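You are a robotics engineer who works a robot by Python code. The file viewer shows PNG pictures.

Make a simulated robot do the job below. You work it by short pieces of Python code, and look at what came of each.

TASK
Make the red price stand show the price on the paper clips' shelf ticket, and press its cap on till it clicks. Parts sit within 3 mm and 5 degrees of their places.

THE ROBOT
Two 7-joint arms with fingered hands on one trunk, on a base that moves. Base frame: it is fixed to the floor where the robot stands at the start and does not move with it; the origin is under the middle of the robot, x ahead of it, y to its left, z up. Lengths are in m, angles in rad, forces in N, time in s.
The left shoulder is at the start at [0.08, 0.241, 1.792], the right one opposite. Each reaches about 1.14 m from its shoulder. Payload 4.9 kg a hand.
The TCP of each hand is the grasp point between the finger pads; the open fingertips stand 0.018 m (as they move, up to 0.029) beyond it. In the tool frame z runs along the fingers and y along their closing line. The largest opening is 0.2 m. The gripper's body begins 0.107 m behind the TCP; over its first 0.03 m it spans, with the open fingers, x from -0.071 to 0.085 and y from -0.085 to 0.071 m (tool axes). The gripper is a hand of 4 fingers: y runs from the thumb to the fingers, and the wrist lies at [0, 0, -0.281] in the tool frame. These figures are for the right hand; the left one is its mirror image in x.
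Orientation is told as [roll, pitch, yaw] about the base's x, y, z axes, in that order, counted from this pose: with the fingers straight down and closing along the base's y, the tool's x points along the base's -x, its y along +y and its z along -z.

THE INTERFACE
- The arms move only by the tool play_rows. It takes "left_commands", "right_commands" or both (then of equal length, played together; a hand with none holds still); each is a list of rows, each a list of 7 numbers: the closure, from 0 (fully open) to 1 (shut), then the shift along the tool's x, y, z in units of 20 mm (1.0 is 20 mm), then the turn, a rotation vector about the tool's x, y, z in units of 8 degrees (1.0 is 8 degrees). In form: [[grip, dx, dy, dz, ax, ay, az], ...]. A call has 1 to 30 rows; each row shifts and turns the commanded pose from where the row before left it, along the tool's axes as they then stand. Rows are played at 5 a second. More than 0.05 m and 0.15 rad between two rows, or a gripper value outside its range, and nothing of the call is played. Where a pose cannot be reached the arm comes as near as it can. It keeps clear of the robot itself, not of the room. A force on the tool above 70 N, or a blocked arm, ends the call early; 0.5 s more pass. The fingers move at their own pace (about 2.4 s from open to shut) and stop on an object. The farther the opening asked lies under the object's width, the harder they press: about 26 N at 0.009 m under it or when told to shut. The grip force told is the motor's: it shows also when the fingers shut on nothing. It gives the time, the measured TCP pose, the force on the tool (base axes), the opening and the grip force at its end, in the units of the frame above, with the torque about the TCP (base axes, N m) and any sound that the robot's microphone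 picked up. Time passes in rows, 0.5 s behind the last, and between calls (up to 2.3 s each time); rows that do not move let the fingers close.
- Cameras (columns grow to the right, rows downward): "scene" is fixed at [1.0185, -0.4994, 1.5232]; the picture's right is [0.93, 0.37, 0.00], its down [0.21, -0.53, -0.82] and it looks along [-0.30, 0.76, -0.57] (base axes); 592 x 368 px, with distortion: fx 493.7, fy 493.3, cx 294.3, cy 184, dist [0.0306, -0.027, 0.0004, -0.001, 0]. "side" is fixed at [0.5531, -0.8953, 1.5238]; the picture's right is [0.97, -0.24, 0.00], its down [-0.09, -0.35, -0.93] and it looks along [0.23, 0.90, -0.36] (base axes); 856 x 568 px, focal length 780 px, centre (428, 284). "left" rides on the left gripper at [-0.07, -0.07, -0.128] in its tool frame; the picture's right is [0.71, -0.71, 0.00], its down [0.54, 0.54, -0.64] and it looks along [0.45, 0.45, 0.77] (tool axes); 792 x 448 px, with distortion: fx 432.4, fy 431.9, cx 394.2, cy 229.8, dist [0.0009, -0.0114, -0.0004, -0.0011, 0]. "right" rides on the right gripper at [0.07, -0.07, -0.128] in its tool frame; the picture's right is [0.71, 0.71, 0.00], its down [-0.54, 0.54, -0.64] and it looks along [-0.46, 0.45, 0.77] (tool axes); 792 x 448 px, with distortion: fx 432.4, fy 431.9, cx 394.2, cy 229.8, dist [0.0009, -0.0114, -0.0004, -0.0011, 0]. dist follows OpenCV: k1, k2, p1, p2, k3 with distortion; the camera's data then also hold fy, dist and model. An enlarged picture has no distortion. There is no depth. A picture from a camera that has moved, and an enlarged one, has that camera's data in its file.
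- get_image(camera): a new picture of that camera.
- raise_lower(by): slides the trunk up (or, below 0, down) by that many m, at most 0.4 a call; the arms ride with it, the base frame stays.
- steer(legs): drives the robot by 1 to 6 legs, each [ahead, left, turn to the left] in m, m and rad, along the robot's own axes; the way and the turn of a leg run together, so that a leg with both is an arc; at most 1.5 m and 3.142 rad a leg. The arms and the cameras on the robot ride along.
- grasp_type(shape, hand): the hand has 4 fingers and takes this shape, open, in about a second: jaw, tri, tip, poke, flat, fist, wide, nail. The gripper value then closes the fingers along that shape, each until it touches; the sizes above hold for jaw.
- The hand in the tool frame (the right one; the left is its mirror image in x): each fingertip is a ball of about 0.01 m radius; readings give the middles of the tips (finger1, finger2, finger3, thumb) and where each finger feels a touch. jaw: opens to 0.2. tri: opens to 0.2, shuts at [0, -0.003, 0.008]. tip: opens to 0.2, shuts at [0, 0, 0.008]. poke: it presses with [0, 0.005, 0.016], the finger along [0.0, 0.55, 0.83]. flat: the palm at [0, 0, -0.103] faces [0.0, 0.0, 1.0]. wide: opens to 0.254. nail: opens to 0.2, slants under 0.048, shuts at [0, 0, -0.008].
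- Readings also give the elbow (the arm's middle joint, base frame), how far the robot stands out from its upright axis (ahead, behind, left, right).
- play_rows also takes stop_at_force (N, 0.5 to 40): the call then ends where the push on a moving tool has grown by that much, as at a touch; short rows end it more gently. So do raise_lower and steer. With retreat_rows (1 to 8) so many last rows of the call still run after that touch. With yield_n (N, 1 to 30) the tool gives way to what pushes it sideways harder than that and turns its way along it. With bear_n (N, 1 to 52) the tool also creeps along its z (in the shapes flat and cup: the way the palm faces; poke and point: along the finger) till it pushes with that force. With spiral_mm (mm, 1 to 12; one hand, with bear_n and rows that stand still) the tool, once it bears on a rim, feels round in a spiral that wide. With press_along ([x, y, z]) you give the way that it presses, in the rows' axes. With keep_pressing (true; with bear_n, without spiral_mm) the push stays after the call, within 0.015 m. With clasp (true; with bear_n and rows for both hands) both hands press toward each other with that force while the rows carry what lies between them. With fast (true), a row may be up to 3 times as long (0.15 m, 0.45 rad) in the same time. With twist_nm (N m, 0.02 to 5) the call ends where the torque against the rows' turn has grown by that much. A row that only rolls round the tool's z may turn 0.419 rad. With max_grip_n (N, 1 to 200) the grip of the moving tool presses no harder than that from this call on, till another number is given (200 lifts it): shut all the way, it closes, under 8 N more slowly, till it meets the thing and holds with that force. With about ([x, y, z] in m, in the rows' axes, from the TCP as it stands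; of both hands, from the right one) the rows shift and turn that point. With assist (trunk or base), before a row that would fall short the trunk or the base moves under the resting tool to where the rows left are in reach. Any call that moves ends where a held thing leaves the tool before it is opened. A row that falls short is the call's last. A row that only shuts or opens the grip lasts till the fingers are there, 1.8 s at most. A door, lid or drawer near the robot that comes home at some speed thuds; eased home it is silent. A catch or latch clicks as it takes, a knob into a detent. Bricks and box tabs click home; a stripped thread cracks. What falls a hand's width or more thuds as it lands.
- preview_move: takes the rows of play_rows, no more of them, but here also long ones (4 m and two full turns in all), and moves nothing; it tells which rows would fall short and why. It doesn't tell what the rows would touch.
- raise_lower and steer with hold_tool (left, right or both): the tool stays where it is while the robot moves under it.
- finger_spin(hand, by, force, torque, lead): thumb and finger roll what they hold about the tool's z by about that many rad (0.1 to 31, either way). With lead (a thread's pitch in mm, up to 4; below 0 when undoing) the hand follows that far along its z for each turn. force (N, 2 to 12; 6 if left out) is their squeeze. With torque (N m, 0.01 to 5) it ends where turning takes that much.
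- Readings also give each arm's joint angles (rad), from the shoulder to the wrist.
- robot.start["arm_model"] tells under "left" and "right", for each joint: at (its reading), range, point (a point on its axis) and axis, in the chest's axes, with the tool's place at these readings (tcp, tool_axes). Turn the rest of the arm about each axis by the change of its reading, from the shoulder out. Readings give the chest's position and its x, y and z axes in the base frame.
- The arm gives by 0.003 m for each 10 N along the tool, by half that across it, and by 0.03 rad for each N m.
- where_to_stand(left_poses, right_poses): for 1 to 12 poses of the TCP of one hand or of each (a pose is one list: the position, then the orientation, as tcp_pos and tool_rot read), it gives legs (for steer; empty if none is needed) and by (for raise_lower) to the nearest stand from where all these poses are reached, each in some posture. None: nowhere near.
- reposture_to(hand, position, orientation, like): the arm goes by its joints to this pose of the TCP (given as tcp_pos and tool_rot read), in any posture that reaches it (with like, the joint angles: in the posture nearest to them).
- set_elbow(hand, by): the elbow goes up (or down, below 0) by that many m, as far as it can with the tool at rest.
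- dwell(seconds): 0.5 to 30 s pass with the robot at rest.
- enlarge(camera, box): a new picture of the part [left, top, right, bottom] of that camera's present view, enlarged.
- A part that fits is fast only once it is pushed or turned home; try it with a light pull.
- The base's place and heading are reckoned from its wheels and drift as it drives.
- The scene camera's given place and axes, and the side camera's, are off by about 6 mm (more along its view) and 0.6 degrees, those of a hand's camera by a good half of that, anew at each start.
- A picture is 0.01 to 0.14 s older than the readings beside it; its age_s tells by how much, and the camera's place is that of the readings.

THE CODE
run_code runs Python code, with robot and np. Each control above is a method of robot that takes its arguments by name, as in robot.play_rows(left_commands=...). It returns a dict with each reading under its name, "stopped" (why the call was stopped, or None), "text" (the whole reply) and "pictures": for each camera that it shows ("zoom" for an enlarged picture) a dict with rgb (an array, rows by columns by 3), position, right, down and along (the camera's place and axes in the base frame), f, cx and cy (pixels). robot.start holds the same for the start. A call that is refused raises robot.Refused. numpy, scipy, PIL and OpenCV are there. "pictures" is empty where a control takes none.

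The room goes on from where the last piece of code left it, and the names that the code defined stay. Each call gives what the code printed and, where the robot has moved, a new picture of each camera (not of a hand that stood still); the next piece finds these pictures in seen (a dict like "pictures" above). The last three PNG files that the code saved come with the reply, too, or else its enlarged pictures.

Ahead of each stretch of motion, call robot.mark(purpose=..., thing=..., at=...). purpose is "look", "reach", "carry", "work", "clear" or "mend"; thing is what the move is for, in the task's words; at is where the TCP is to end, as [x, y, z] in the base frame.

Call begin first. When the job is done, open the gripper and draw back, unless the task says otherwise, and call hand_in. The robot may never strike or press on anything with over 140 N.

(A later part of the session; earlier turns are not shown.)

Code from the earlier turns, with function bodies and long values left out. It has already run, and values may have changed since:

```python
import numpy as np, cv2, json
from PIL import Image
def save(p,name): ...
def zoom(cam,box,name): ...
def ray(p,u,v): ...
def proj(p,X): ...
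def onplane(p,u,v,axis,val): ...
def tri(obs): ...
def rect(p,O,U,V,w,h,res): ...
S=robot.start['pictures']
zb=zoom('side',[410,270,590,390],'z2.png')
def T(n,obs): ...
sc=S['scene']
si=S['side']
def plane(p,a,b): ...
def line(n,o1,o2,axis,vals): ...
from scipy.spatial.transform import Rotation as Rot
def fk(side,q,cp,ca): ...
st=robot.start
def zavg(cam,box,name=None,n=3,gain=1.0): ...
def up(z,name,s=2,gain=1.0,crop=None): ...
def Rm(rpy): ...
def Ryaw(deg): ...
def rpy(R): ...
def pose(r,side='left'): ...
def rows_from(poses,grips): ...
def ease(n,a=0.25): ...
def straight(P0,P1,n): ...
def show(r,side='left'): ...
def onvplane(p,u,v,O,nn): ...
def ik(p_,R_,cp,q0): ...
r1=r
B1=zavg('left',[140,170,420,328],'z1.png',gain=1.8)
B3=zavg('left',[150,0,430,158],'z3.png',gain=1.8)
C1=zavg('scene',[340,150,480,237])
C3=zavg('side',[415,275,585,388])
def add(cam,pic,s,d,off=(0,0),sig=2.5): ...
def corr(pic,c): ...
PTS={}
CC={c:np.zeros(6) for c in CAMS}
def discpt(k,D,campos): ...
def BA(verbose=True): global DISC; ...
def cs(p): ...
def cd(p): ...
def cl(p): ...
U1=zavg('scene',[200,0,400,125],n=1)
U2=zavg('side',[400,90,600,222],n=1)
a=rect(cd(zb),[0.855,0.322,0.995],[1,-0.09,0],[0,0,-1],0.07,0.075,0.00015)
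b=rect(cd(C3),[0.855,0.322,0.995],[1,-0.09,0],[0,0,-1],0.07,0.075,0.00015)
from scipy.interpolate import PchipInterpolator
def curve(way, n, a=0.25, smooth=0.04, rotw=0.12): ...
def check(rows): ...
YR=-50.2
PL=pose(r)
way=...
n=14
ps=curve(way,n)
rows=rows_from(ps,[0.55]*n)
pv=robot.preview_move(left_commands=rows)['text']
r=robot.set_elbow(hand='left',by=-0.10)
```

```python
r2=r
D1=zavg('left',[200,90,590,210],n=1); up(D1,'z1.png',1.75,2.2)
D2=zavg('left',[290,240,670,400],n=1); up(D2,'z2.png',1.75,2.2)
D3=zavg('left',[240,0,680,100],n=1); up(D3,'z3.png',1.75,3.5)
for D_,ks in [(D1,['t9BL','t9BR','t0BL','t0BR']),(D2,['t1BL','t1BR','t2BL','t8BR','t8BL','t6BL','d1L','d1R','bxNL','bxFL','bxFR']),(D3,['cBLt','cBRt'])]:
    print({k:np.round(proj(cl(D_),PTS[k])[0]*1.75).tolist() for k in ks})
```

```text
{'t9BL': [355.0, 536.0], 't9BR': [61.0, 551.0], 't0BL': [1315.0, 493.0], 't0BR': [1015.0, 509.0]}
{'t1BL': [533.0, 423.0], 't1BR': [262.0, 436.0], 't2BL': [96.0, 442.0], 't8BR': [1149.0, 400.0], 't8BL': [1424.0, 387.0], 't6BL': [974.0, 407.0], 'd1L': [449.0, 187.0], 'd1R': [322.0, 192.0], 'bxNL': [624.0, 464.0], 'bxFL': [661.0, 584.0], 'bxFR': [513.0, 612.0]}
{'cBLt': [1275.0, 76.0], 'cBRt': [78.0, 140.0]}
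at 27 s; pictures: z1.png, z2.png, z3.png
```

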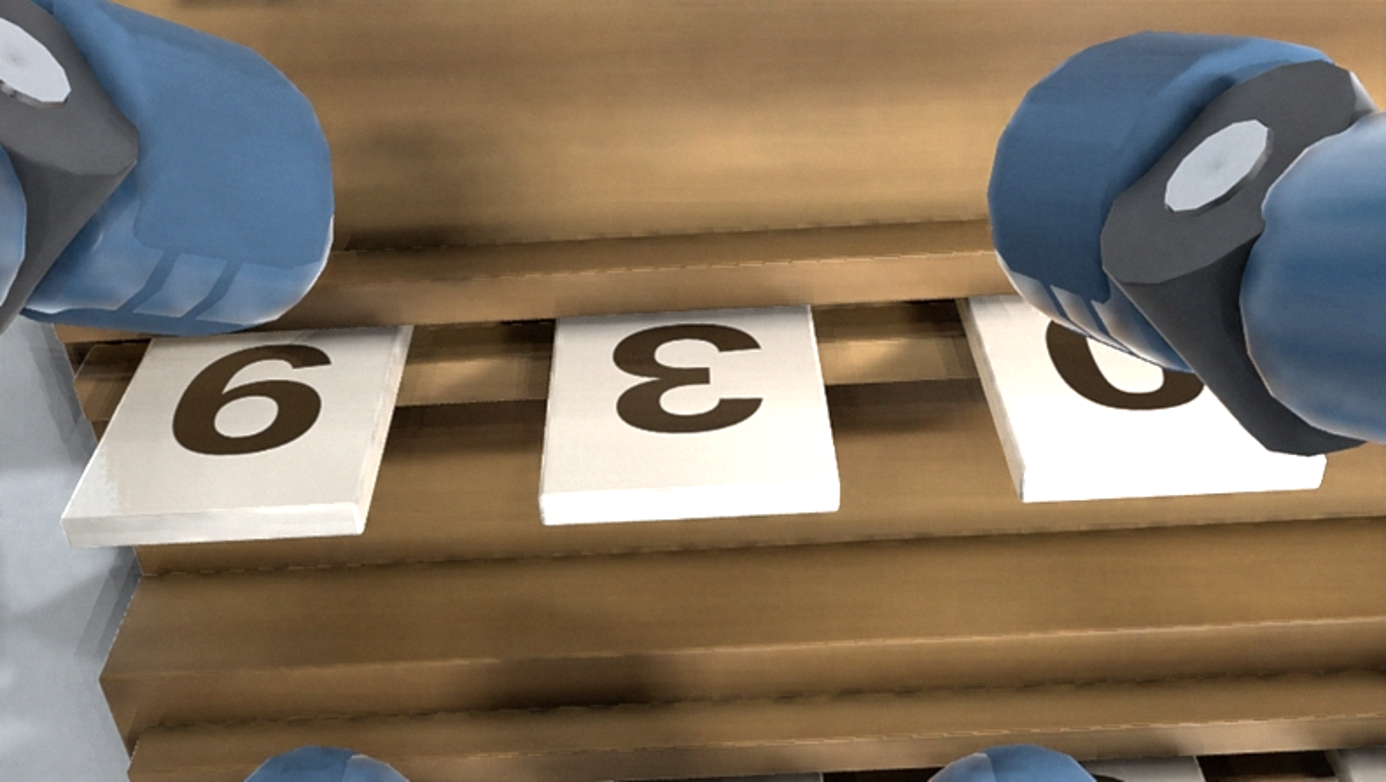

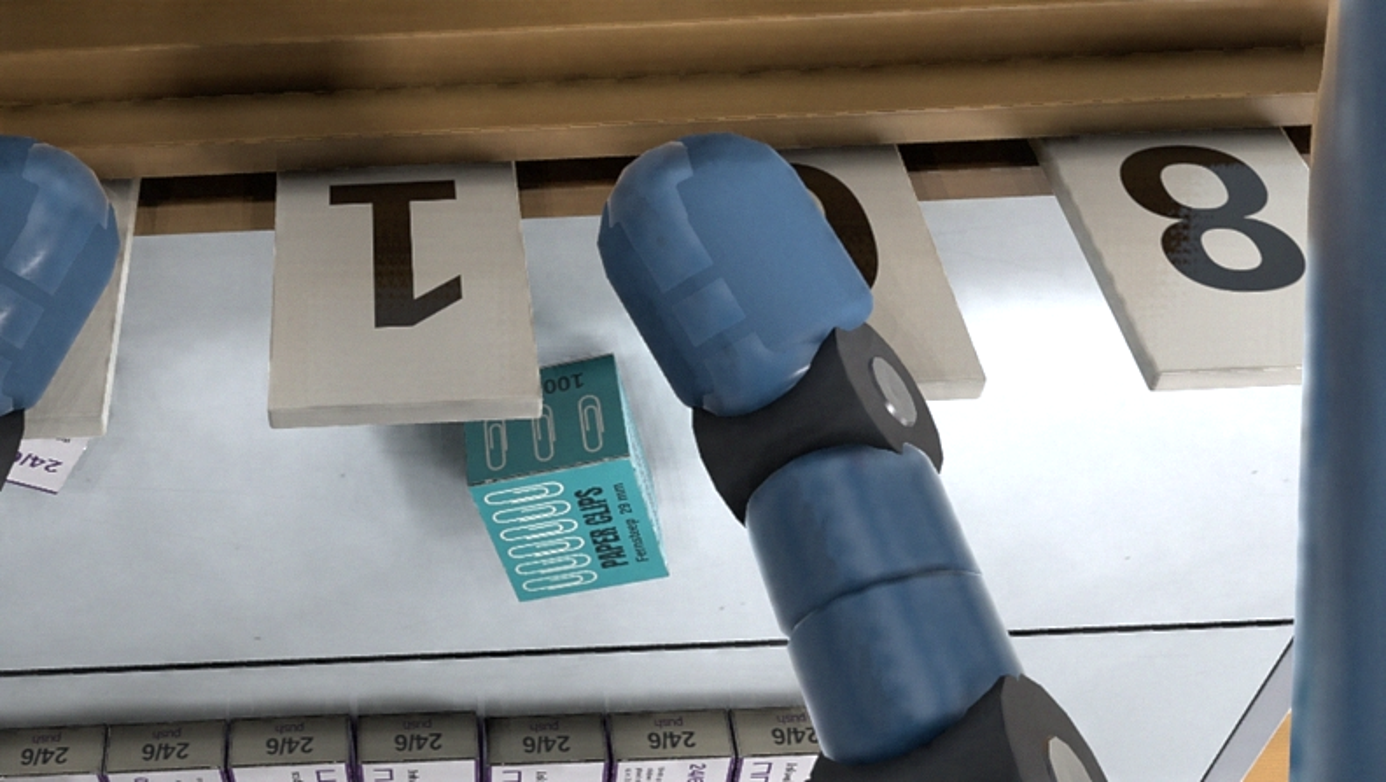

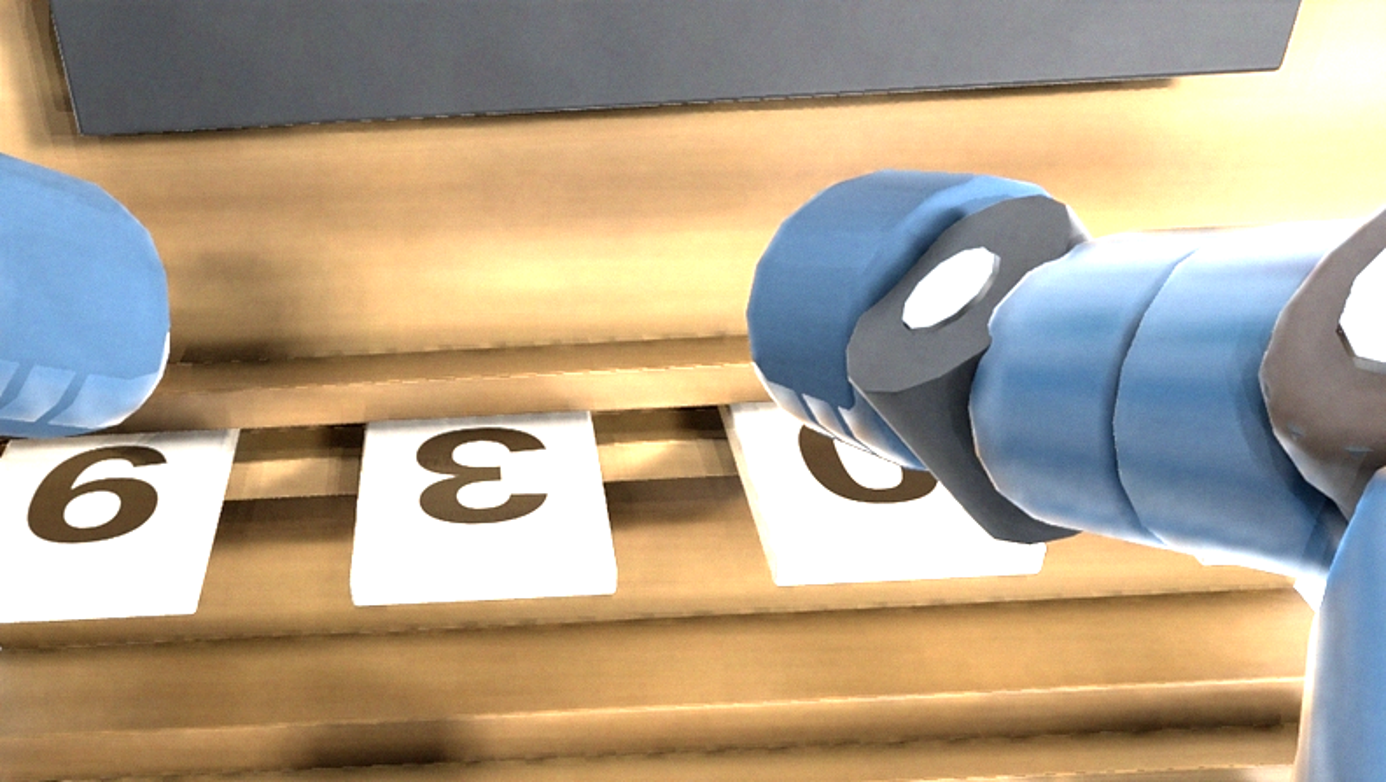

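```python
add('left',D1,1.75,{'t9BL':(362,534),'t9BR':(70,548),'t0BL':(1320,488),'t0BR':(1023,503)},sig=3)
add('left',D2,1.75,{'t1BL':(541,417),'t1BR':(270,429),'t2BL':(103,436),'t8BR':(1153,391),'t6BL':(980,398),'d1L':(455,180),'d1R':(329,186),'bxNL':(631,457),'bxFL':(668,576),'bxFR':(520,602),'bxNLb':(612,353)},sig=3)
add('left',D3,1.75,{'cBLt':(1281,70),'cBRt':(81,135)},sig=3)
BA()
print(pose(r2), D1['position'], pose(r2)[0]+pose(r2)[1]@[-0.07,-0.07,-0.128])
print(B1['position'], pose(r1)[0]+pose(r1)[1]@[-0.07,-0.07,-0.128])
```

```text
cost 32.59480995367972 n 164
left [ 0.001   0.0032  0.005  -0.0052  0.0027  0.002 ] sd [0.0005 0.0022 0.0027 0.0026 0.0025 0.0018]
scene [ 0.0064 -0.0096 -0.0026  0.0057 -0.0077  0.0016] sd [0.0022 0.0034 0.0034 0.0025 0.0024 0.0019]
side [ 0.0013 -0.0015  0.0038  0.0073  0.0025  0.0006] sd [0.0029 0.004  0.0042 0.0023 0.0022 0.0017]
disc [ 0.0805  0.0104 -0.0209  0.0874  0.011  -0.061 ]
bdB [0.8398 0.2313 0.9095] [0.0003 0.0004 0.0036]
bdT [0.8396 0.2314 0.9184] [0.0003 0.0004 0.0036]
bxFL [0.9751 0.5485 0.9395] [0.0008 0.0021 0.0038]
bxFR [1.0121 0.5541 0.9401] [0.0009 0.0021 0.0038]
bxNL [0.9825 0.497  0.9397] [0.0008 0.0017 0.0038]
bxNLb [0.9828 0.4971 0.9104] [0.0008 0.0018 0.0038]
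cBLt [0.8885 0.2663 0.9347] [0.0003 0.0004 0.0036]
cBRt [1.0651 0.2498 0.9347] [0.0007 0.0007 0.0036]
cFLb [0.8865 0.2463 0.9192] [0.0003 0.0005 0.0036]
cFLt [0.8865 0.2464 0.9346] [0.0003 0.0004 0.0036]
d1L [1.0105 0.3789 0.9643] [0.0006 0.0008 0.0036]
d1R [1.0315 0.3777 0.9637] [0.0007 0.0012 0.0037]
d2L [1.0732 0.376  0.9625] [0.0009 0.0017 0.0037]
d2R [1.0949 0.373  0.9629] [0.0009 0.0018 0.0037]
d5TL [0.8771 0.3193 0.965 ] [0.0004 0.0008 0.0036]
d5TR [0.8964 0.3192 0.9631] [0.0004 0.0008 0.0036]
p1BNt [0.9333 0.1339 0.958 ] [0.0005 0.001  0.0035]
p1FNb [0.9203 0.1374 0.9205] [0.0005 0.0009 0.0036]
p1FNt [0.92   0.1373 0.9579] [0.0005 0.0009 0.0035]
p2BFt [0.9266 0.1029 0.958 ] [0.0006 0.001  0.0035]
p2BNt [0.9209 0.0777 0.958 ] [0.0006 0.001  0.0035]
p2FFt [0.9132 0.1059 0.958 ] [0.0005 0.001  0.0035]
p2FNb [0.9076 0.0807 0.9205] [0.0005 0.001  0.0036]
p2FNt [0.9075 0.0808 0.9579] [0.0005 0.001  0.0035]
p3BFt [0.914  0.0464 0.958 ] [0.0006 0.0011 0.0035]
p3FFt [0.9007 0.0492 0.9579] [0.0006 0.0011 0.0035]
p3FNt [0.8969 0.0319 0.9579] [0.0006 0.0011 0.0035]
p4TL [ 0.8898 -0.0077  0.9811] [0.0007 0.0013 0.0035]
p4TR [ 0.9004 -0.0095  0.9809] [0.0007 0.0013 0.0035]
railL [0.8527 0.3142 0.9196] [0.0004 0.0009 0.0037]
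sbFL [0.8986 0.1669 0.9195] [0.0005 0.0011 0.0036]
sbFR [0.9651 0.1512 0.9204] [0.0006 0.0012 0.0036]
t0BL [0.9307 0.3191 0.979 ] [0.0004 0.0005 0.0036]
t0BR [0.9699 0.3156 0.979 ] [0.0005 0.0005 0.0036]
t1BL [1.001  0.3837 1.0092] [0.0006 0.0007 0.0036]
t1BR [1.0402 0.3805 1.0092] [0.0007 0.0009 0.0036]
t2BL [1.0644 0.3782 1.0092] [0.0008 0.001  0.0036]
t2BR [1.1038 0.3747 1.0092] [0.0009 0.0011 0.0036]
t5BL [0.8675 0.3252 0.979 ] [0.0004 0.0007 0.0036]
t6BL [0.9378 0.3898 1.0092] [0.0004 0.0007 0.0036]
t8BL [0.874  0.3954 1.0093] [0.0004 0.001  0.0036]
t8BR [0.913  0.3925 1.0092] [0.0004 0.0008 0.0036]
t9BL [1.0576 0.3072 0.979 ] [0.0007 0.0007 0.0036]
t9BR [1.097  0.3037 0.979 ] [0.0008 0.0007 0.0036]
[('left', 'F2m', [-0.4, 3.7])]
(array([1.0151, 0.2876, 1.0205]), array([[-0.6026,  0.798 , -0.0126],
       [ 0.798 ,  0.6027,  0.0068],
       [ 0.013 , -0.006 , -0.9999]])) [1.0004 0.1889 1.1496] [1.003  0.1887 1.148 ]
[0.813  0.1811 1.1208] [0.8141 0.1815 1.1206]
at 27 s; pictures: none, as the robot has not moved
```

```python
g=robot.get_image(camera='left'); print(g.keys()); print(g['text'][:600])
def overlay(pic,cf,name,s=1.5,gain=1.8,balls=(),lines=(),pts=(),crop=None):
    q=cf(pic); im=np.clip(pic['rgb']*gain,0,255).astype(np.uint8)
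    im=cv2.resize(im,None,fx=s,fy=s,interpolation=cv2.INTER_CUBIC)
    def P(X): return (proj(q,X)+0.5)*s-0.5
    def I(u): return (int(round(u[0]*16)),int(round(u[1]*16)))
    for c,rad in balls:
        d=c-q['position'];L_=np.linalg.norm(d);d/=L_;a=np.cross(d,[0,0,1]);a/=np.linalg.norm(a);b=np.cross(d,a)
        U_=P([c+rad*(np.cos(t)*a+np.sin(t)*b) for t in np.linspace(0,2*np.pi,40)])
        for u,v in zip(U_[:-1],U_[1:]): cv2.line(im,I(u),I(v),(255,255,0),1,cv2.LINE_AA,4)
    for a,b,*col in lines:
        U_=P([a,b]); cv2.line(im,I(U_[0]),I(U_[1]),col[0] if col else (0,255,0),1,cv2.LINE_AA,4)
    for a in pts: cv2.circle(im,I(P(a)[0]),48,(0,255,255),1,cv2.LINE_AA,4)
    if crop: im=im[crop[1]:crop[3],crop[0]:crop[2]]
    if name: Image.fromarray(im).save(name)
    return im
def tips(r):
    p,R_=pose(r); return [p+R_@np.array(t) for t in r['left_fingertips']]
bl=[(t,0.0105) for t in tips(r1)]
overlay(B3,cl,'z1.png',balls=bl[:1]); overlay(B1,cl,'z2.png',balls=bl[1:2]); overlay(C1,cs,'z3.png',s=2,balls=bl)
```

```text
dict_keys(['stopped', 'text', 'taken', 'pictures'])
taken
at 27 s; pictures: z1.png, z2.png, z3.png
```

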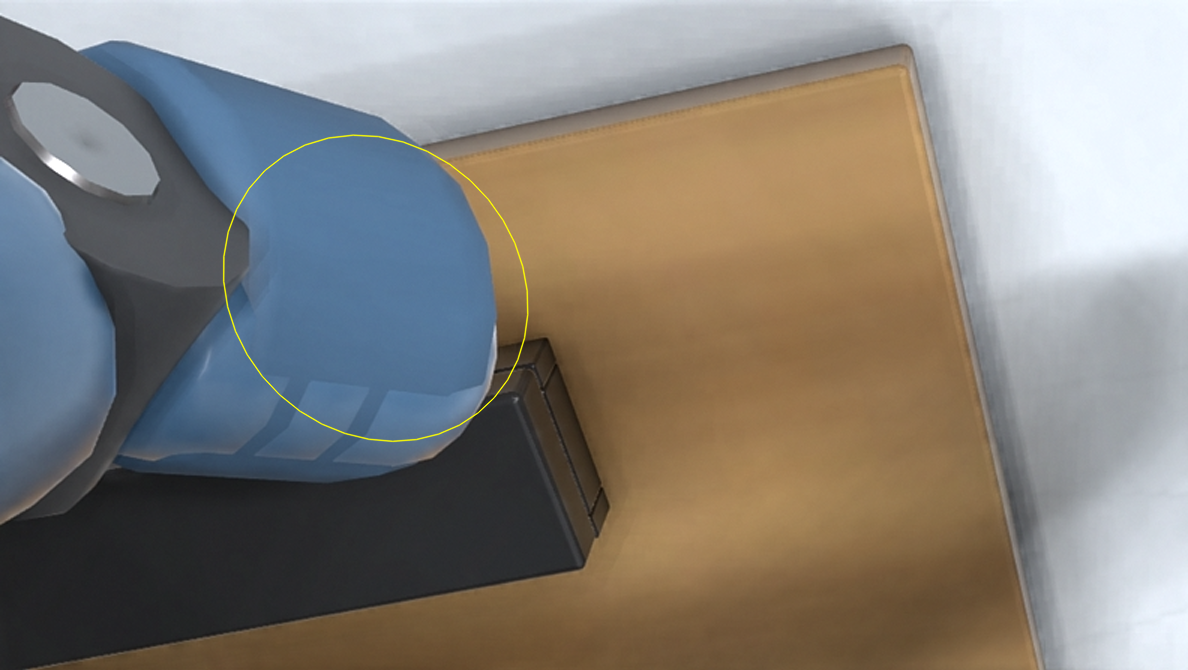

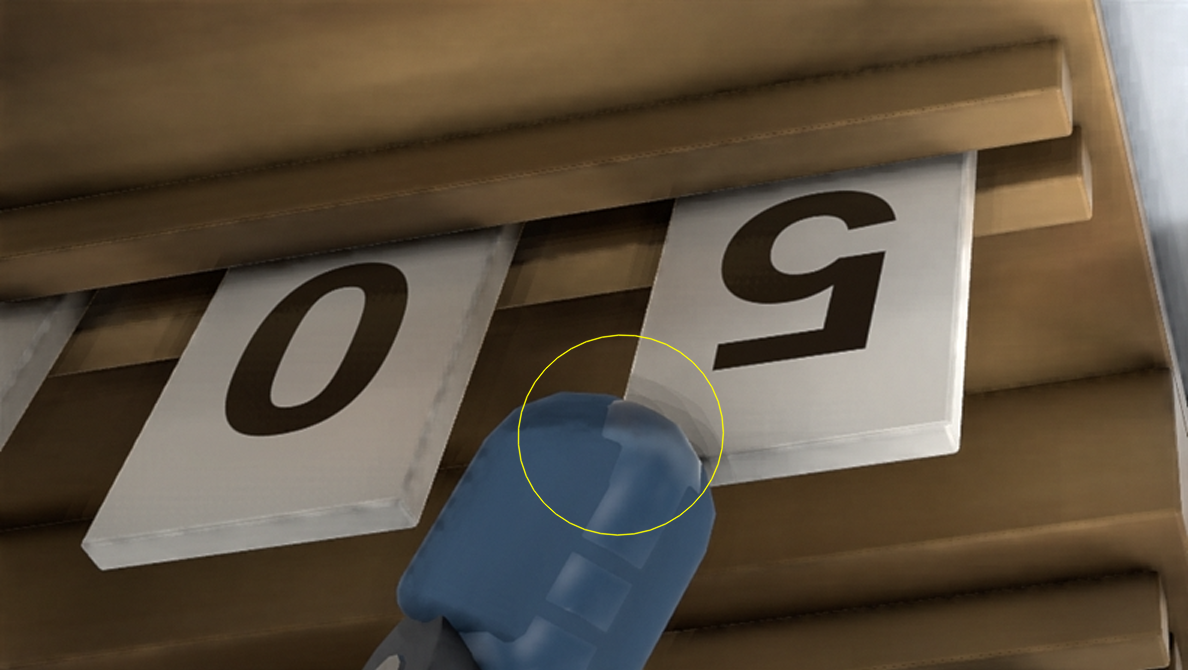

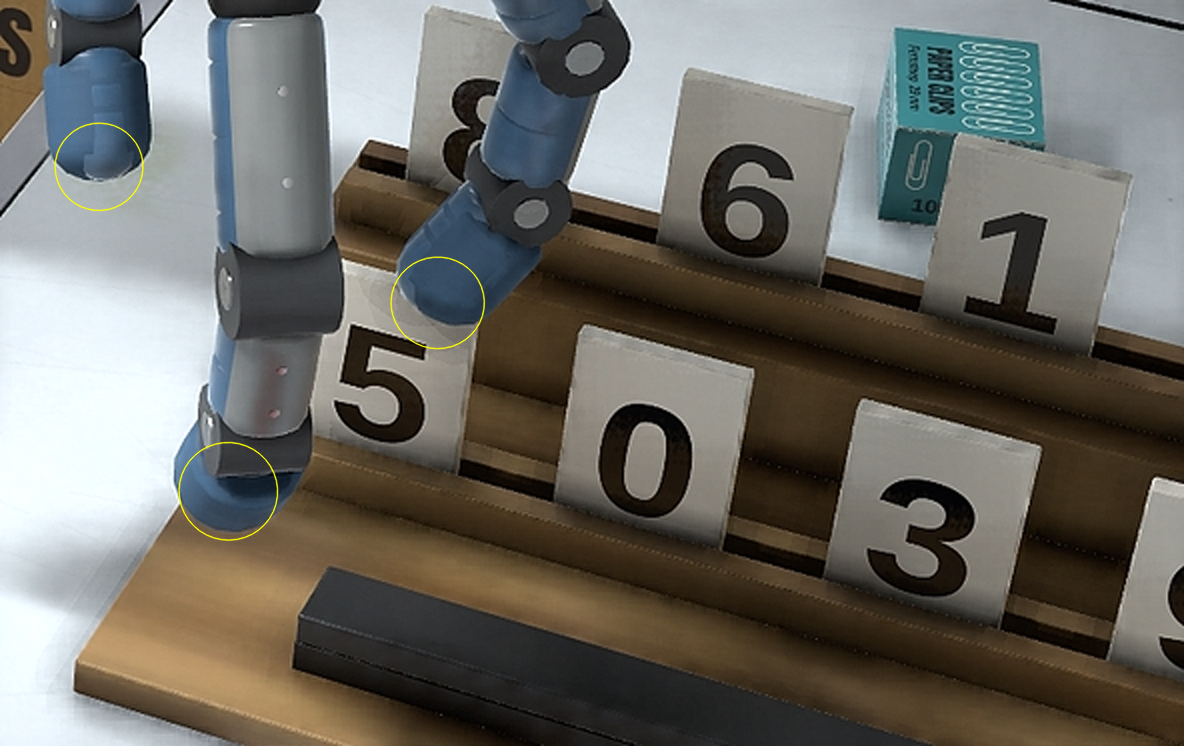

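```python
s40,c40,h=np.sin(np.radians(40)),np.cos(np.radians(40)),np.sqrt(.5)
MC=np.array([[h,-h,0],[c40*h,c40*h,-s40],[s40*h,s40*h,c40]]).T
MOFF=np.array([-0.0703,-0.0703,-0.1283])
def pose_cam(pic):
    Rc=np.array([pic['right'],pic['down'],pic['along']]).T
    U_,_,Vt=np.linalg.svd(Rc);Rt=U_@Vt@MC.T
    return np.array(pic['position'])-Rt@MOFF,Rt
def now():
    return pose_cam(robot.get_image(camera='left')['pictures']['left'])
for pic,rr in [(S['left'],st),(B1,r1),(D1,r2)]:
    a=pose_cam(pic);b=pose(rr); print(a[0]-b[0],rpy(a[1])-rpy(b[1]))
PT1=pose_cam(B1); BA(False)
def elbow_low(P,rr,dz=0):
    # elbow and wrist bend if the elbow hangs lowest
    C=np.array(rr['chest axes']).T; Sh=np.array(rr['chest position'])+C@[0.0745,0.2395,0]+[0,0,dz]
    W=P[0]-0.281*P[1][:,2]; v=W-Sh; d=np.linalg.norm(v); u=v/d
    a=(d*d+0.448**2-0.414**2)/(2*d); hh=np.sqrt(max(0.448**2-a*a,0))
    dn=np.array([0,0,-1.]); dn-=u*(dn@u); dn/=np.linalg.norm(dn)
    E=Sh+a*u+hh*dn; fa=(W-E)/0.414; pp=-dn-fa*(-dn@fa); pp/=np.linalg.norm(pp)
    ax=np.cos(0.1)*fa+np.sin(0.1)*pp
    return E,-np.arccos(ax@P[1][:,2])
P0=now(); print(P0[0],rpy(P0[1]),elbow_low(P0,r))
NR=np.array([np.sin(np.radians(-5.17))*-1,np.cos(np.radians(5.17)),0]); print(NR)
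def tile(k): return (PTS[f't{k}BL']+PTS[f't{k}BR'])/2-0.0025*NR
T2=tile(2); print(T2)
H2=np.r_[T2[:2],1.034]
way=[P0,(np.array([1.058,0.318,1.033]),Ryaw(-51)),(H2,Ryaw(YR))]
n=8; ps=curve(way,n); rows=rows_from(ps,[0.76]*n); print(check(rows))
for p_ in ps: print(p_[0],elbow_low(p_,r))
print(robot.preview_move(left_commands=rows)['text'])
```

```text
[-0.0015  0.0002  0.0004] [-0.0018 -0.0009 -0.0009]
[-0.0007 -0.     -0.    ] [ 0.001  -0.     -0.0021]
[-0.0023  0.0007  0.0013] [ 0.001  -0.0004 -0.0015]
cost 32.65281550180626 n 164
left [ 0.0016  0.003   0.0046 -0.006   0.0022  0.0028] sd [0.0005 0.0022 0.0027 0.0026 0.0025 0.0018]
scene [ 0.0047 -0.0095 -0.0026  0.0063 -0.0066  0.0018] sd [0.0022 0.0034 0.0034 0.0025 0.0024 0.0019]
side [-0.0005 -0.0009  0.0035  0.0079  0.0033  0.001 ] sd [0.0029 0.0039 0.0042 0.0023 0.0021 0.0017]
disc [ 0.0805  0.0104 -0.0212  0.0875  0.0109 -0.0613]
[('left', 'F2m', [-0.3, 4.0])]
[1.0128 0.2883 1.0218] [-0.005   0.0126 -0.9255] (array([0.6151, 0.336 , 1.2123]), np.float64(-1.903570482104977))
[0.0901 0.9959 0.    ]
[1.0833 0.3737 1.0096]
(np.float64(0.01984099657370832), np.float64(0.013593000296851005))
[1.0128 0.2883 1.0218] (array([0.6151, 0.336 , 1.2123]), np.float64(-1.903570482104977))
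[1.0176 0.2901 1.0232] (array([0.6191, 0.3366, 1.2151]), np.float64(-1.8984900551240536))
[1.0314 0.2966 1.0272] (array([0.6301, 0.3388, 1.2233]), np.float64(-1.883433921773839))
[1.0473 0.3074 1.0314] (array([0.6429, 0.3429, 1.2334]), np.float64(-1.8640914073816408))
[1.0596 0.32   1.0331] (array([0.6529, 0.3479, 1.2418]), np.float64(-1.8461903757564098))
[1.0696 0.3352 1.0336] (array([0.6612, 0.3542, 1.2492]), np.float64(-1.8294233907943862))
[1.0778 0.3532 1.0339] (array([0.6681, 0.3619, 1.2556]), np.float64(-1.8144924324661564))
[1.0822 0.3684 1.034 ] (array([0.672 , 0.3684, 1.2594]), np.float64(-1.8055353484127608))
[1.0833 0.3737 1.034 ] (array([0.673 , 0.3708, 1.2604]), np.float64(-1.8031340088822816))
every row is in reach
left fingertips at the last pose, as now bent (base frame): [[1.12, 0.333, 1.025], [1.127, 0.41, 1.025], [1.05, 0.416, 1.025], [1.043, 0.34, 1.025]]
at 27 s; pictures: scene, side
```

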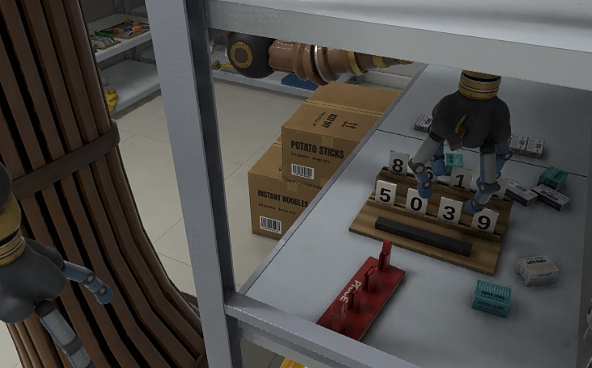

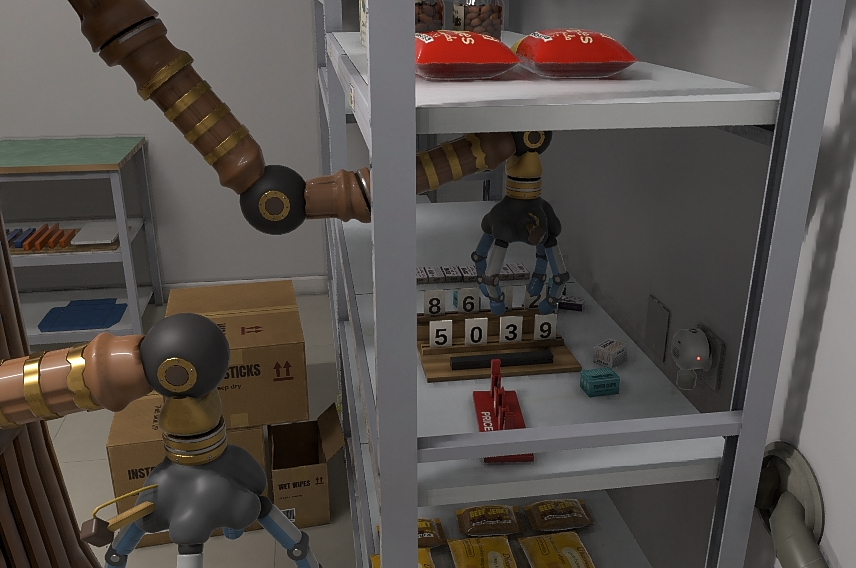

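```python
G2=np.r_[T2[:2],1.006]
way=[P0,(np.array([1.058,0.318,1.033]),Ryaw(-51)),(np.array([1.080,0.362,1.034]),Ryaw(YR)),(np.r_[T2[:2],1.024],Ryaw(YR)),(G2,Ryaw(YR))]
n=12; ps=curve(way,n,a=0.3); rows=rows_from(ps,[0.76]*n); print(check(rows)); print(np.array([p[0] for p in ps]))
robot.mark(purpose='reach',thing='digit tile 2',at=G2.tolist())
r=robot.play_rows(left_commands=rows); show(r)
P=now(); print('cam pose',P[0],np.degrees(rpy(P[1])),'err',P[0]-G2)
```

```text
(np.float64(0.017466113202042194), np.float64(0.01113272281352089))
[[1.0128 0.2883 1.0218]
 [1.0151 0.2891 1.0225]
 [1.0218 0.2918 1.0245]
 [1.0322 0.2971 1.0275]
 [1.0453 0.3059 1.0309]
 [1.0565 0.3162 1.0329]
 [1.0655 0.329  1.0335]
 [1.0733 0.3446 1.0338]
 [1.0792 0.3598 1.034 ]
 [1.0832 0.3732 1.026 ]
 [1.0833 0.3737 1.0161]
 [1.0833 0.3737 1.0087]
 [1.0833 0.3737 1.006 ]]
stopped None t 29.7
  tcp_pos [1.0842, 0.3714, 1.0045]
  tool_rot [-0.003, 0.002, -0.878]
  contact_force [-0.3, -0.6, -0.7]
  moment [0.01, 0.03, 0.02]
  grip_width 0.047
  gripper_force 0.0
  fingertips [[-0.0338, -0.0002, 0.0077], [0.0006, 0.0328, 0.0076], [0.0339, -0.0002, 0.0072], [-0.0002, -0.0336, 0.0083]]
  joint angles [0.106, 0.686, 0.182, 1.077, -0.115, -1.751, 0.621]
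  elbow [0.6687, 0.3476, 1.2532]
  chest [0.234, 0.1482, 1.5749] base [0.2297, 0.1486, -0.197]
  > stops so far: 2
cam pose [1.0838 0.3725 1.004 ] [ -0.208    0.0531 -50.4517] err [ 0.0005 -0.0012 -0.002 ]
at 30 s; pictures: scene, left, side
```

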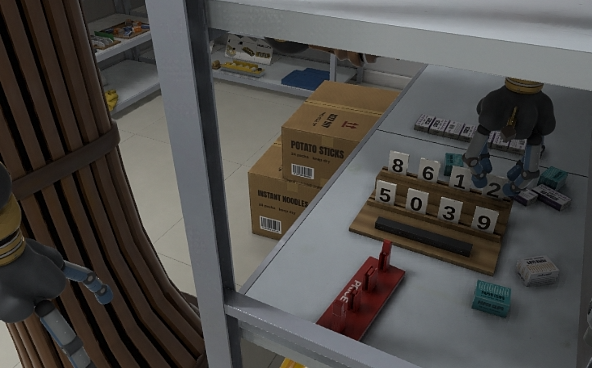

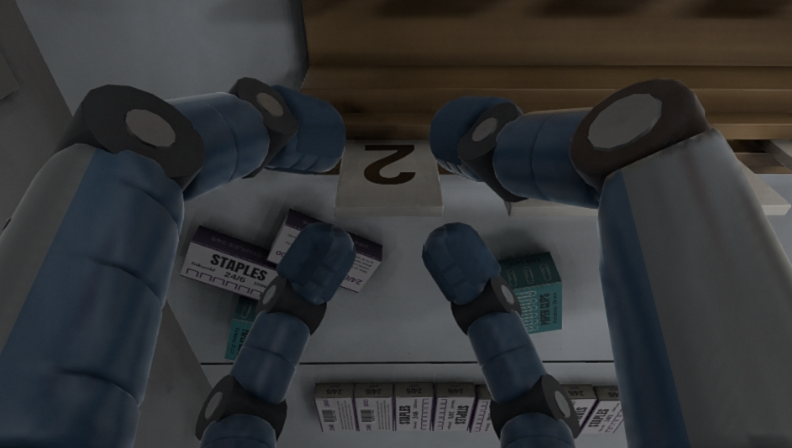

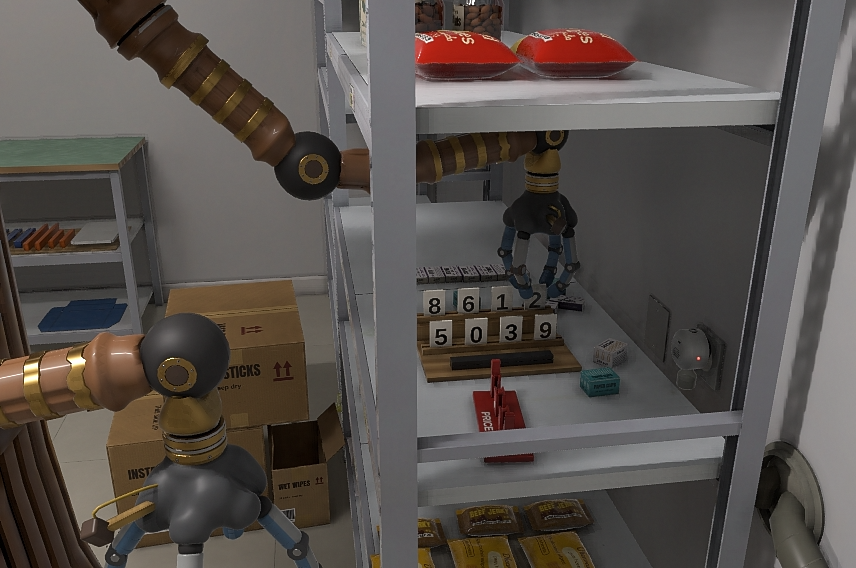

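```python
r3=r
E1=zavg('left',[290,110,490,260],n=1)
E2=zavg('scene',[450,140,545,215],n=1)
E3=zavg('side',[490,245,590,325],n=1)
def boxl(c,ex,ey,ez,col=(0,255,0)):
    L=[]
    for a,b,d in [(ex,ey,ez),(ey,ez,ex),(ez,ex,ey)]:
        for s1 in (-1,1):
            for s2 in (-1,1): L.append((c+s1*b+s2*d-a,c+s1*b+s2*d+a,col))
    return L
ER=np.array([NR[1],-NR[0],0]); Z=np.array([0,0,1.])
tl=boxl(T2-0.03*Z,0.02*ER,0.0025*NR,0.03*Z)
P=pose_cam(E1)
bl=[(P[0]+P[1]@np.array(t),0.0105) for t in r['left_fingertips']]
overlay(E1,cl,'z1.png',gain=2.2,balls=bl,lines=tl); overlay(E2,cs,'z2.png',s=2,gain=2.2,balls=bl,lines=tl); overlay(E3,cd,'z3.png',gain=2.2,balls=bl,lines=tl)
```

```text
at 30 s; pictures: z1.png, z2.png, z3.png
```

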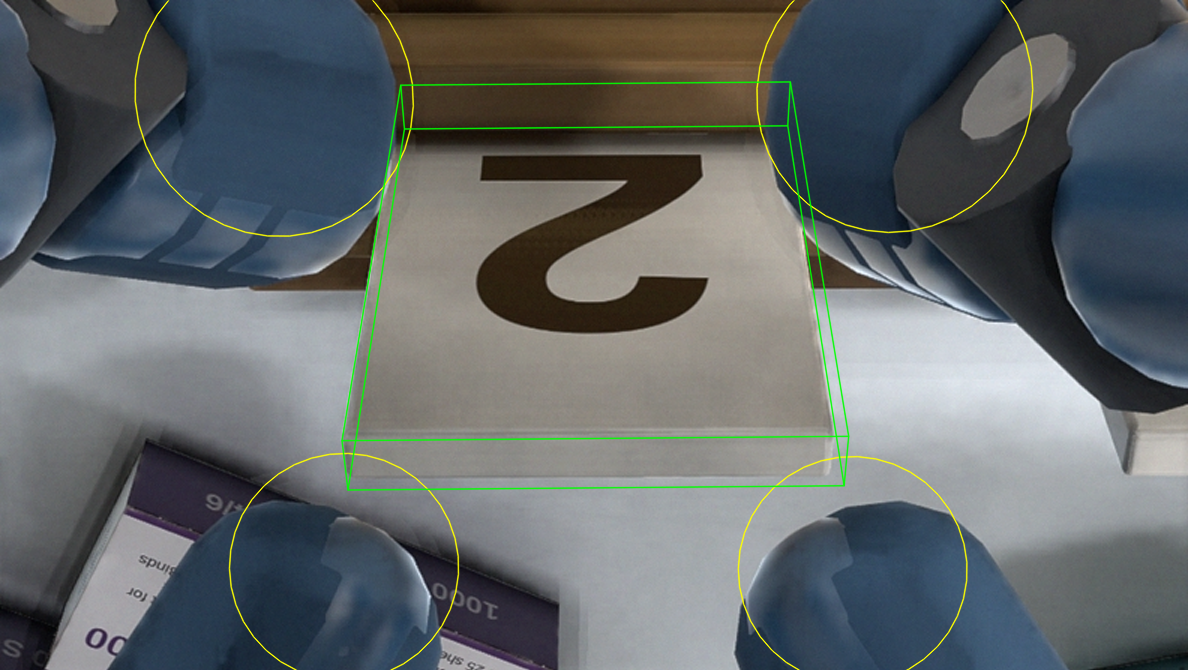

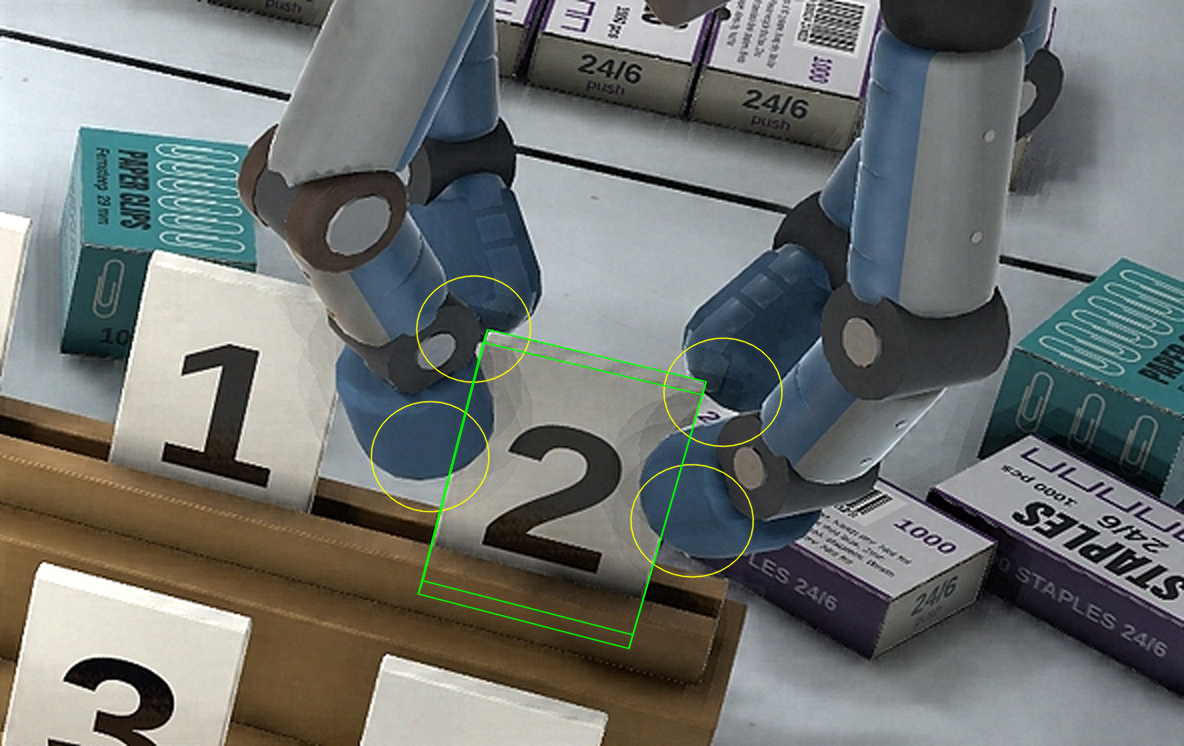

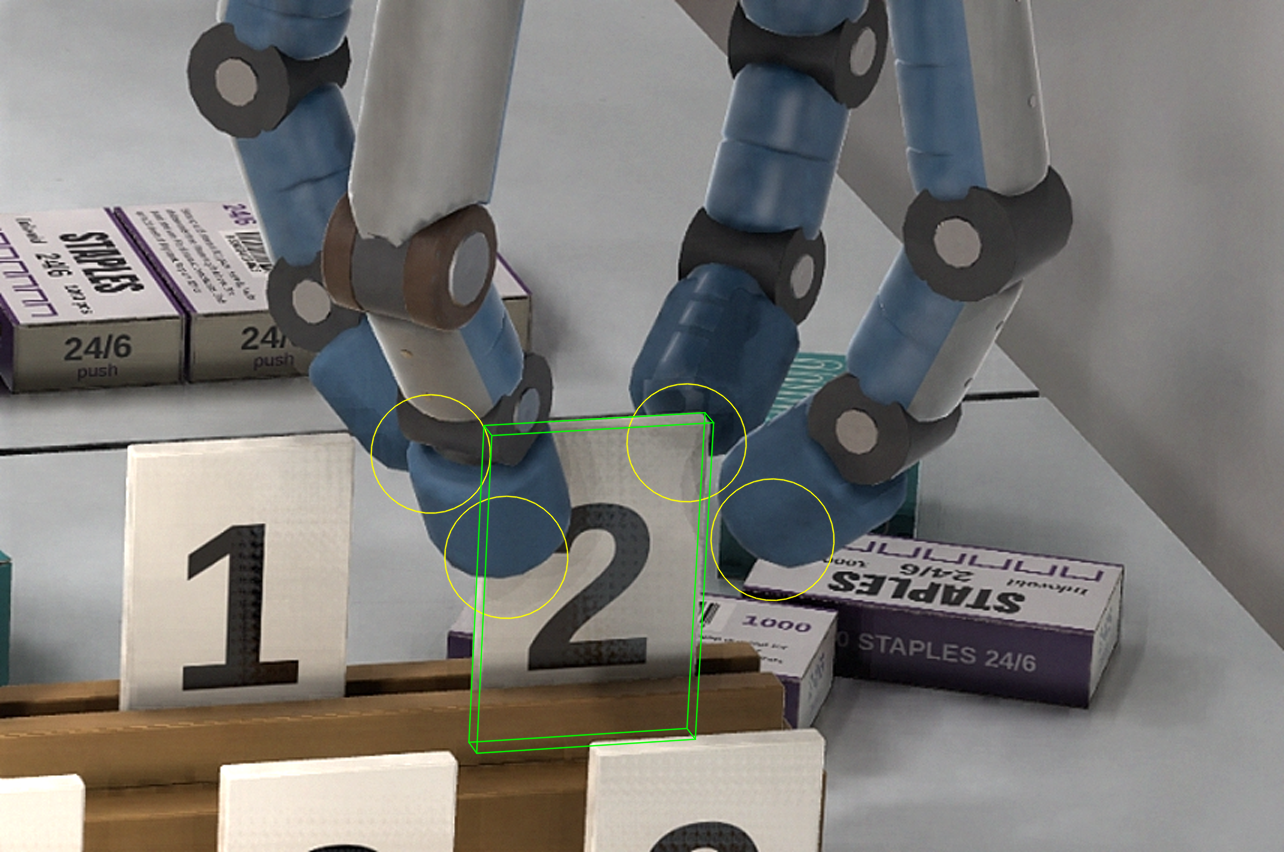

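```python
robot.mark(purpose='reach',thing='digit tile 2',at=G2.tolist())
r=robot.play_rows(left_commands=[[1,0,0,0,0,0,0],[1,0,0,0,0,0,0]],max_grip_n=12); show(r); print(r['text'])
```

```text
stopped None t 31.8
  tcp_pos [1.0842, 0.3715, 1.0048]
  tool_rot [-0.001, 0.0, -0.878]
  contact_force [0.5, 0.5, 0.2]
  moment [0.03, 0.02, 0.02]
  grip_width 0.0076
  gripper_force 12.1
  fingertips [[-0.0114, 0.0, 0.0068], [0.0026, 0.0136, 0.007], [0.014, 0.0018, 0.0068], [-0.0002, -0.0108, 0.0085]]
  joint angles [0.105, 0.684, 0.182, 1.079, -0.115, -1.751, 0.621]
  elbow [0.6687, 0.3476, 1.2532]
  chest [0.234, 0.1483, 1.5749] base [0.2297, 0.1486, -0.197]
  > left_mean force: [-0.11, 0.04, 0.05]
  > left_touch: [[-0.0057, 0.0026, 0.0073], [-0.0009, 0.0081, 0.0074], [0.0089, -0.0007, 0.0075], [0.0028, -0.0057, 0.0065]]
  > right_mean force: [-0.06, 0.06, -0.17]
  > stops so far: 2
time: 31.8
left_tcp_pos: [1.0842, 0.3715, 1.0048]
left_tool_rot: [-0.001, 0.0, -0.878]
left_contact_force: [0.5, 0.5, 0.2]
left_mean force: [-0.11, 0.04, 0.05]
left_moment: [0.03, 0.02, 0.02]
left_grip_width: 0.0076
left_gripper_force: 12.1
left_shape: jaw
left_fingertips: [[-0.0114, 0.0, 0.0068], [0.0026, 0.0136, 0.007], [0.014, 0.0018, 0.0068], [-0.0002, -0.0108, 0.0085]]
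left_touch: [[-0.0057, 0.0026, 0.0073], [-0.0009, 0.0081, 0.0074], [0.0089, -0.0007, 0.0075], [0.0028, -0.0057, 0.0065]]
left_joint angles: [0.105, 0.684, 0.182, 1.079, -0.115, -1.751, 0.621]
left_elbow: [0.6687, 0.3476, 1.2532]
right_tcp_pos: [0.4962, -0.199, 0.9181]
right_tool_rot: [0.0, 0.001, -0.196]
right_contact_force: [-0.1, 0.6, 0.4]
right_mean force: [-0.06, 0.06, -0.17]
right_moment: [-0.02, -0.02, 0.01]
right_grip_width: 0.1997
right_gripper_force: 0.1
right_shape: jaw
right_fingertips: [[0.1089, -0.0001, 0.0077], [-0.0008, 0.1081, 0.0076], [-0.1093, -0.0005, 0.0082], [0.0, -0.1104, 0.0082]]
right_joint angles: [-0.269, -0.492, 0.288, 2.236, 0.136, -1.759, -1.531]
right_elbow: [0.0847, -0.1263, 1.1623]
left joints allow a turn about the tool's z of: [4.014, -2.618]
trunk travel left (down, up): [-0.592, 0.248]
robot x, y, heading: [0.2297, 0.1486, -0.197]
stands out: [0.868, 0.3, 0.459, 0.41]
chest position: [0.234, 0.1483, 1.5749]
chest axes: [[0.9805, -0.1964, -0.0031], [0.1964, 0.9805, -0.0002], [0.0031, -0.0004, 1.0]]
stops so far: 2
at 32 s; pictures: scene, left, side
```

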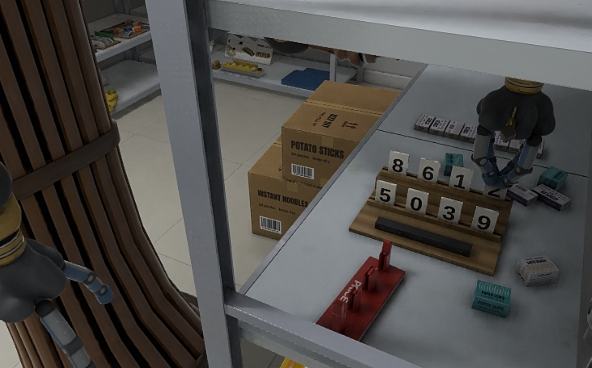

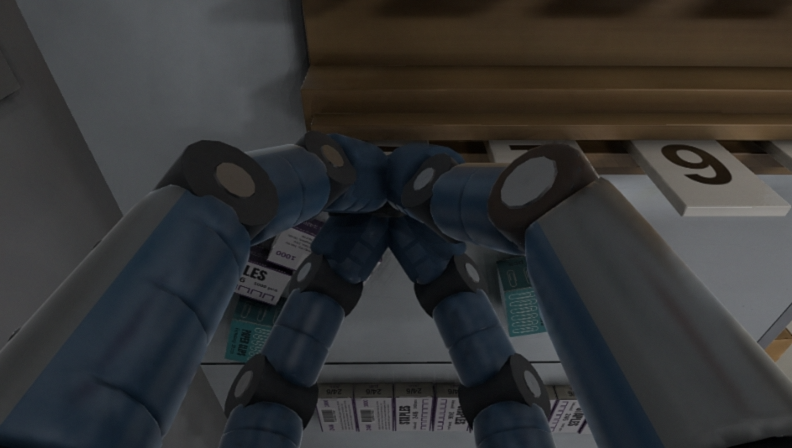

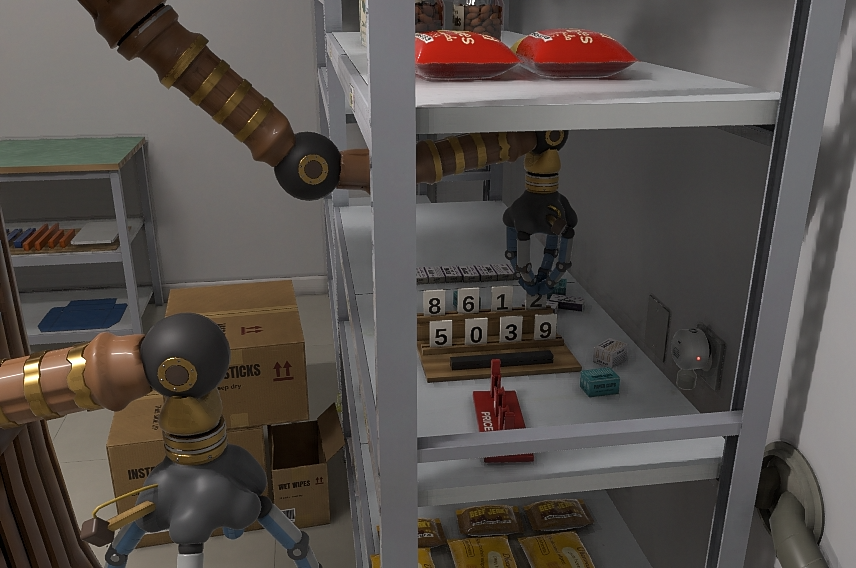

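```python
r4=r
F2=zavg('scene',[450,140,545,215],n=1); F3=zavg('side',[490,245,590,325],n=1); F1=zavg('left',[290,110,490,260],n=1)
overlay(F2,cs,'z2.png',s=2,gain=2.2,lines=tl); overlay(F3,cd,'z3.png',gain=2.2,lines=tl)
Pg2=pose_cam(F1); print(Pg2[0],np.degrees(rpy(Pg2[1])))
fr=np.array([PTS[k] for k in ['p1FNt','p2FFt','p2FNt','p3FFt','p3FNt']]); bk=np.array([PTS[k] for k in ['p1BNt','p2BFt','p2BNt','p3BFt']])
ES=np.linalg.svd(fr-fr.mean(0))[2][0]; ES[2]=0; ES*=np.sign(ES[1])/np.linalg.norm(ES); NS=np.array([ES[1],-ES[0],0])
print('heading',np.degrees(np.arctan2(ES[1],ES[0])))
O_=fr[0]
for k in PTS:
    if k[0]=='p' or k[:2]=='sb': print(k,np.round(1000*np.array([(PTS[k]-O_)@ES,(PTS[k]-O_)@NS,PTS[k][2]-O_[2]]),1))
```

```text
[1.0839 0.3725 1.0043] [ -0.1605   0.0264 -50.4198]
heading 77.59380725514357
p1BNt [-0.5 13.8  0.2]
p1FNb [  0.1   0.4 -37.3]
p1FNt [0. 0. 0.]
p2BFt [-32.2  13.9   0.1]
p2BNt [-58.1  13.6   0.1]
p2FFt [-32.2   0.1   0.2]
p2FNb [-58.    0.  -37.4]
p2FNt [-57.9  -0.1   0.1]
p3BFt [-90.2  13.7   0.2]
p3FFt [-90.2   0.1   0.1]
p3FNt [-108.    -0.     0.1]
p4TL [-148.2    1.6   23.2]
p4TR [-147.7   12.3   23. ]
sbFL [ 24.3 -27.2 -38.3]
sbFR [ 23.2  41.1 -37.4]
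at 32 s; pictures: z2.png, z3.png
```

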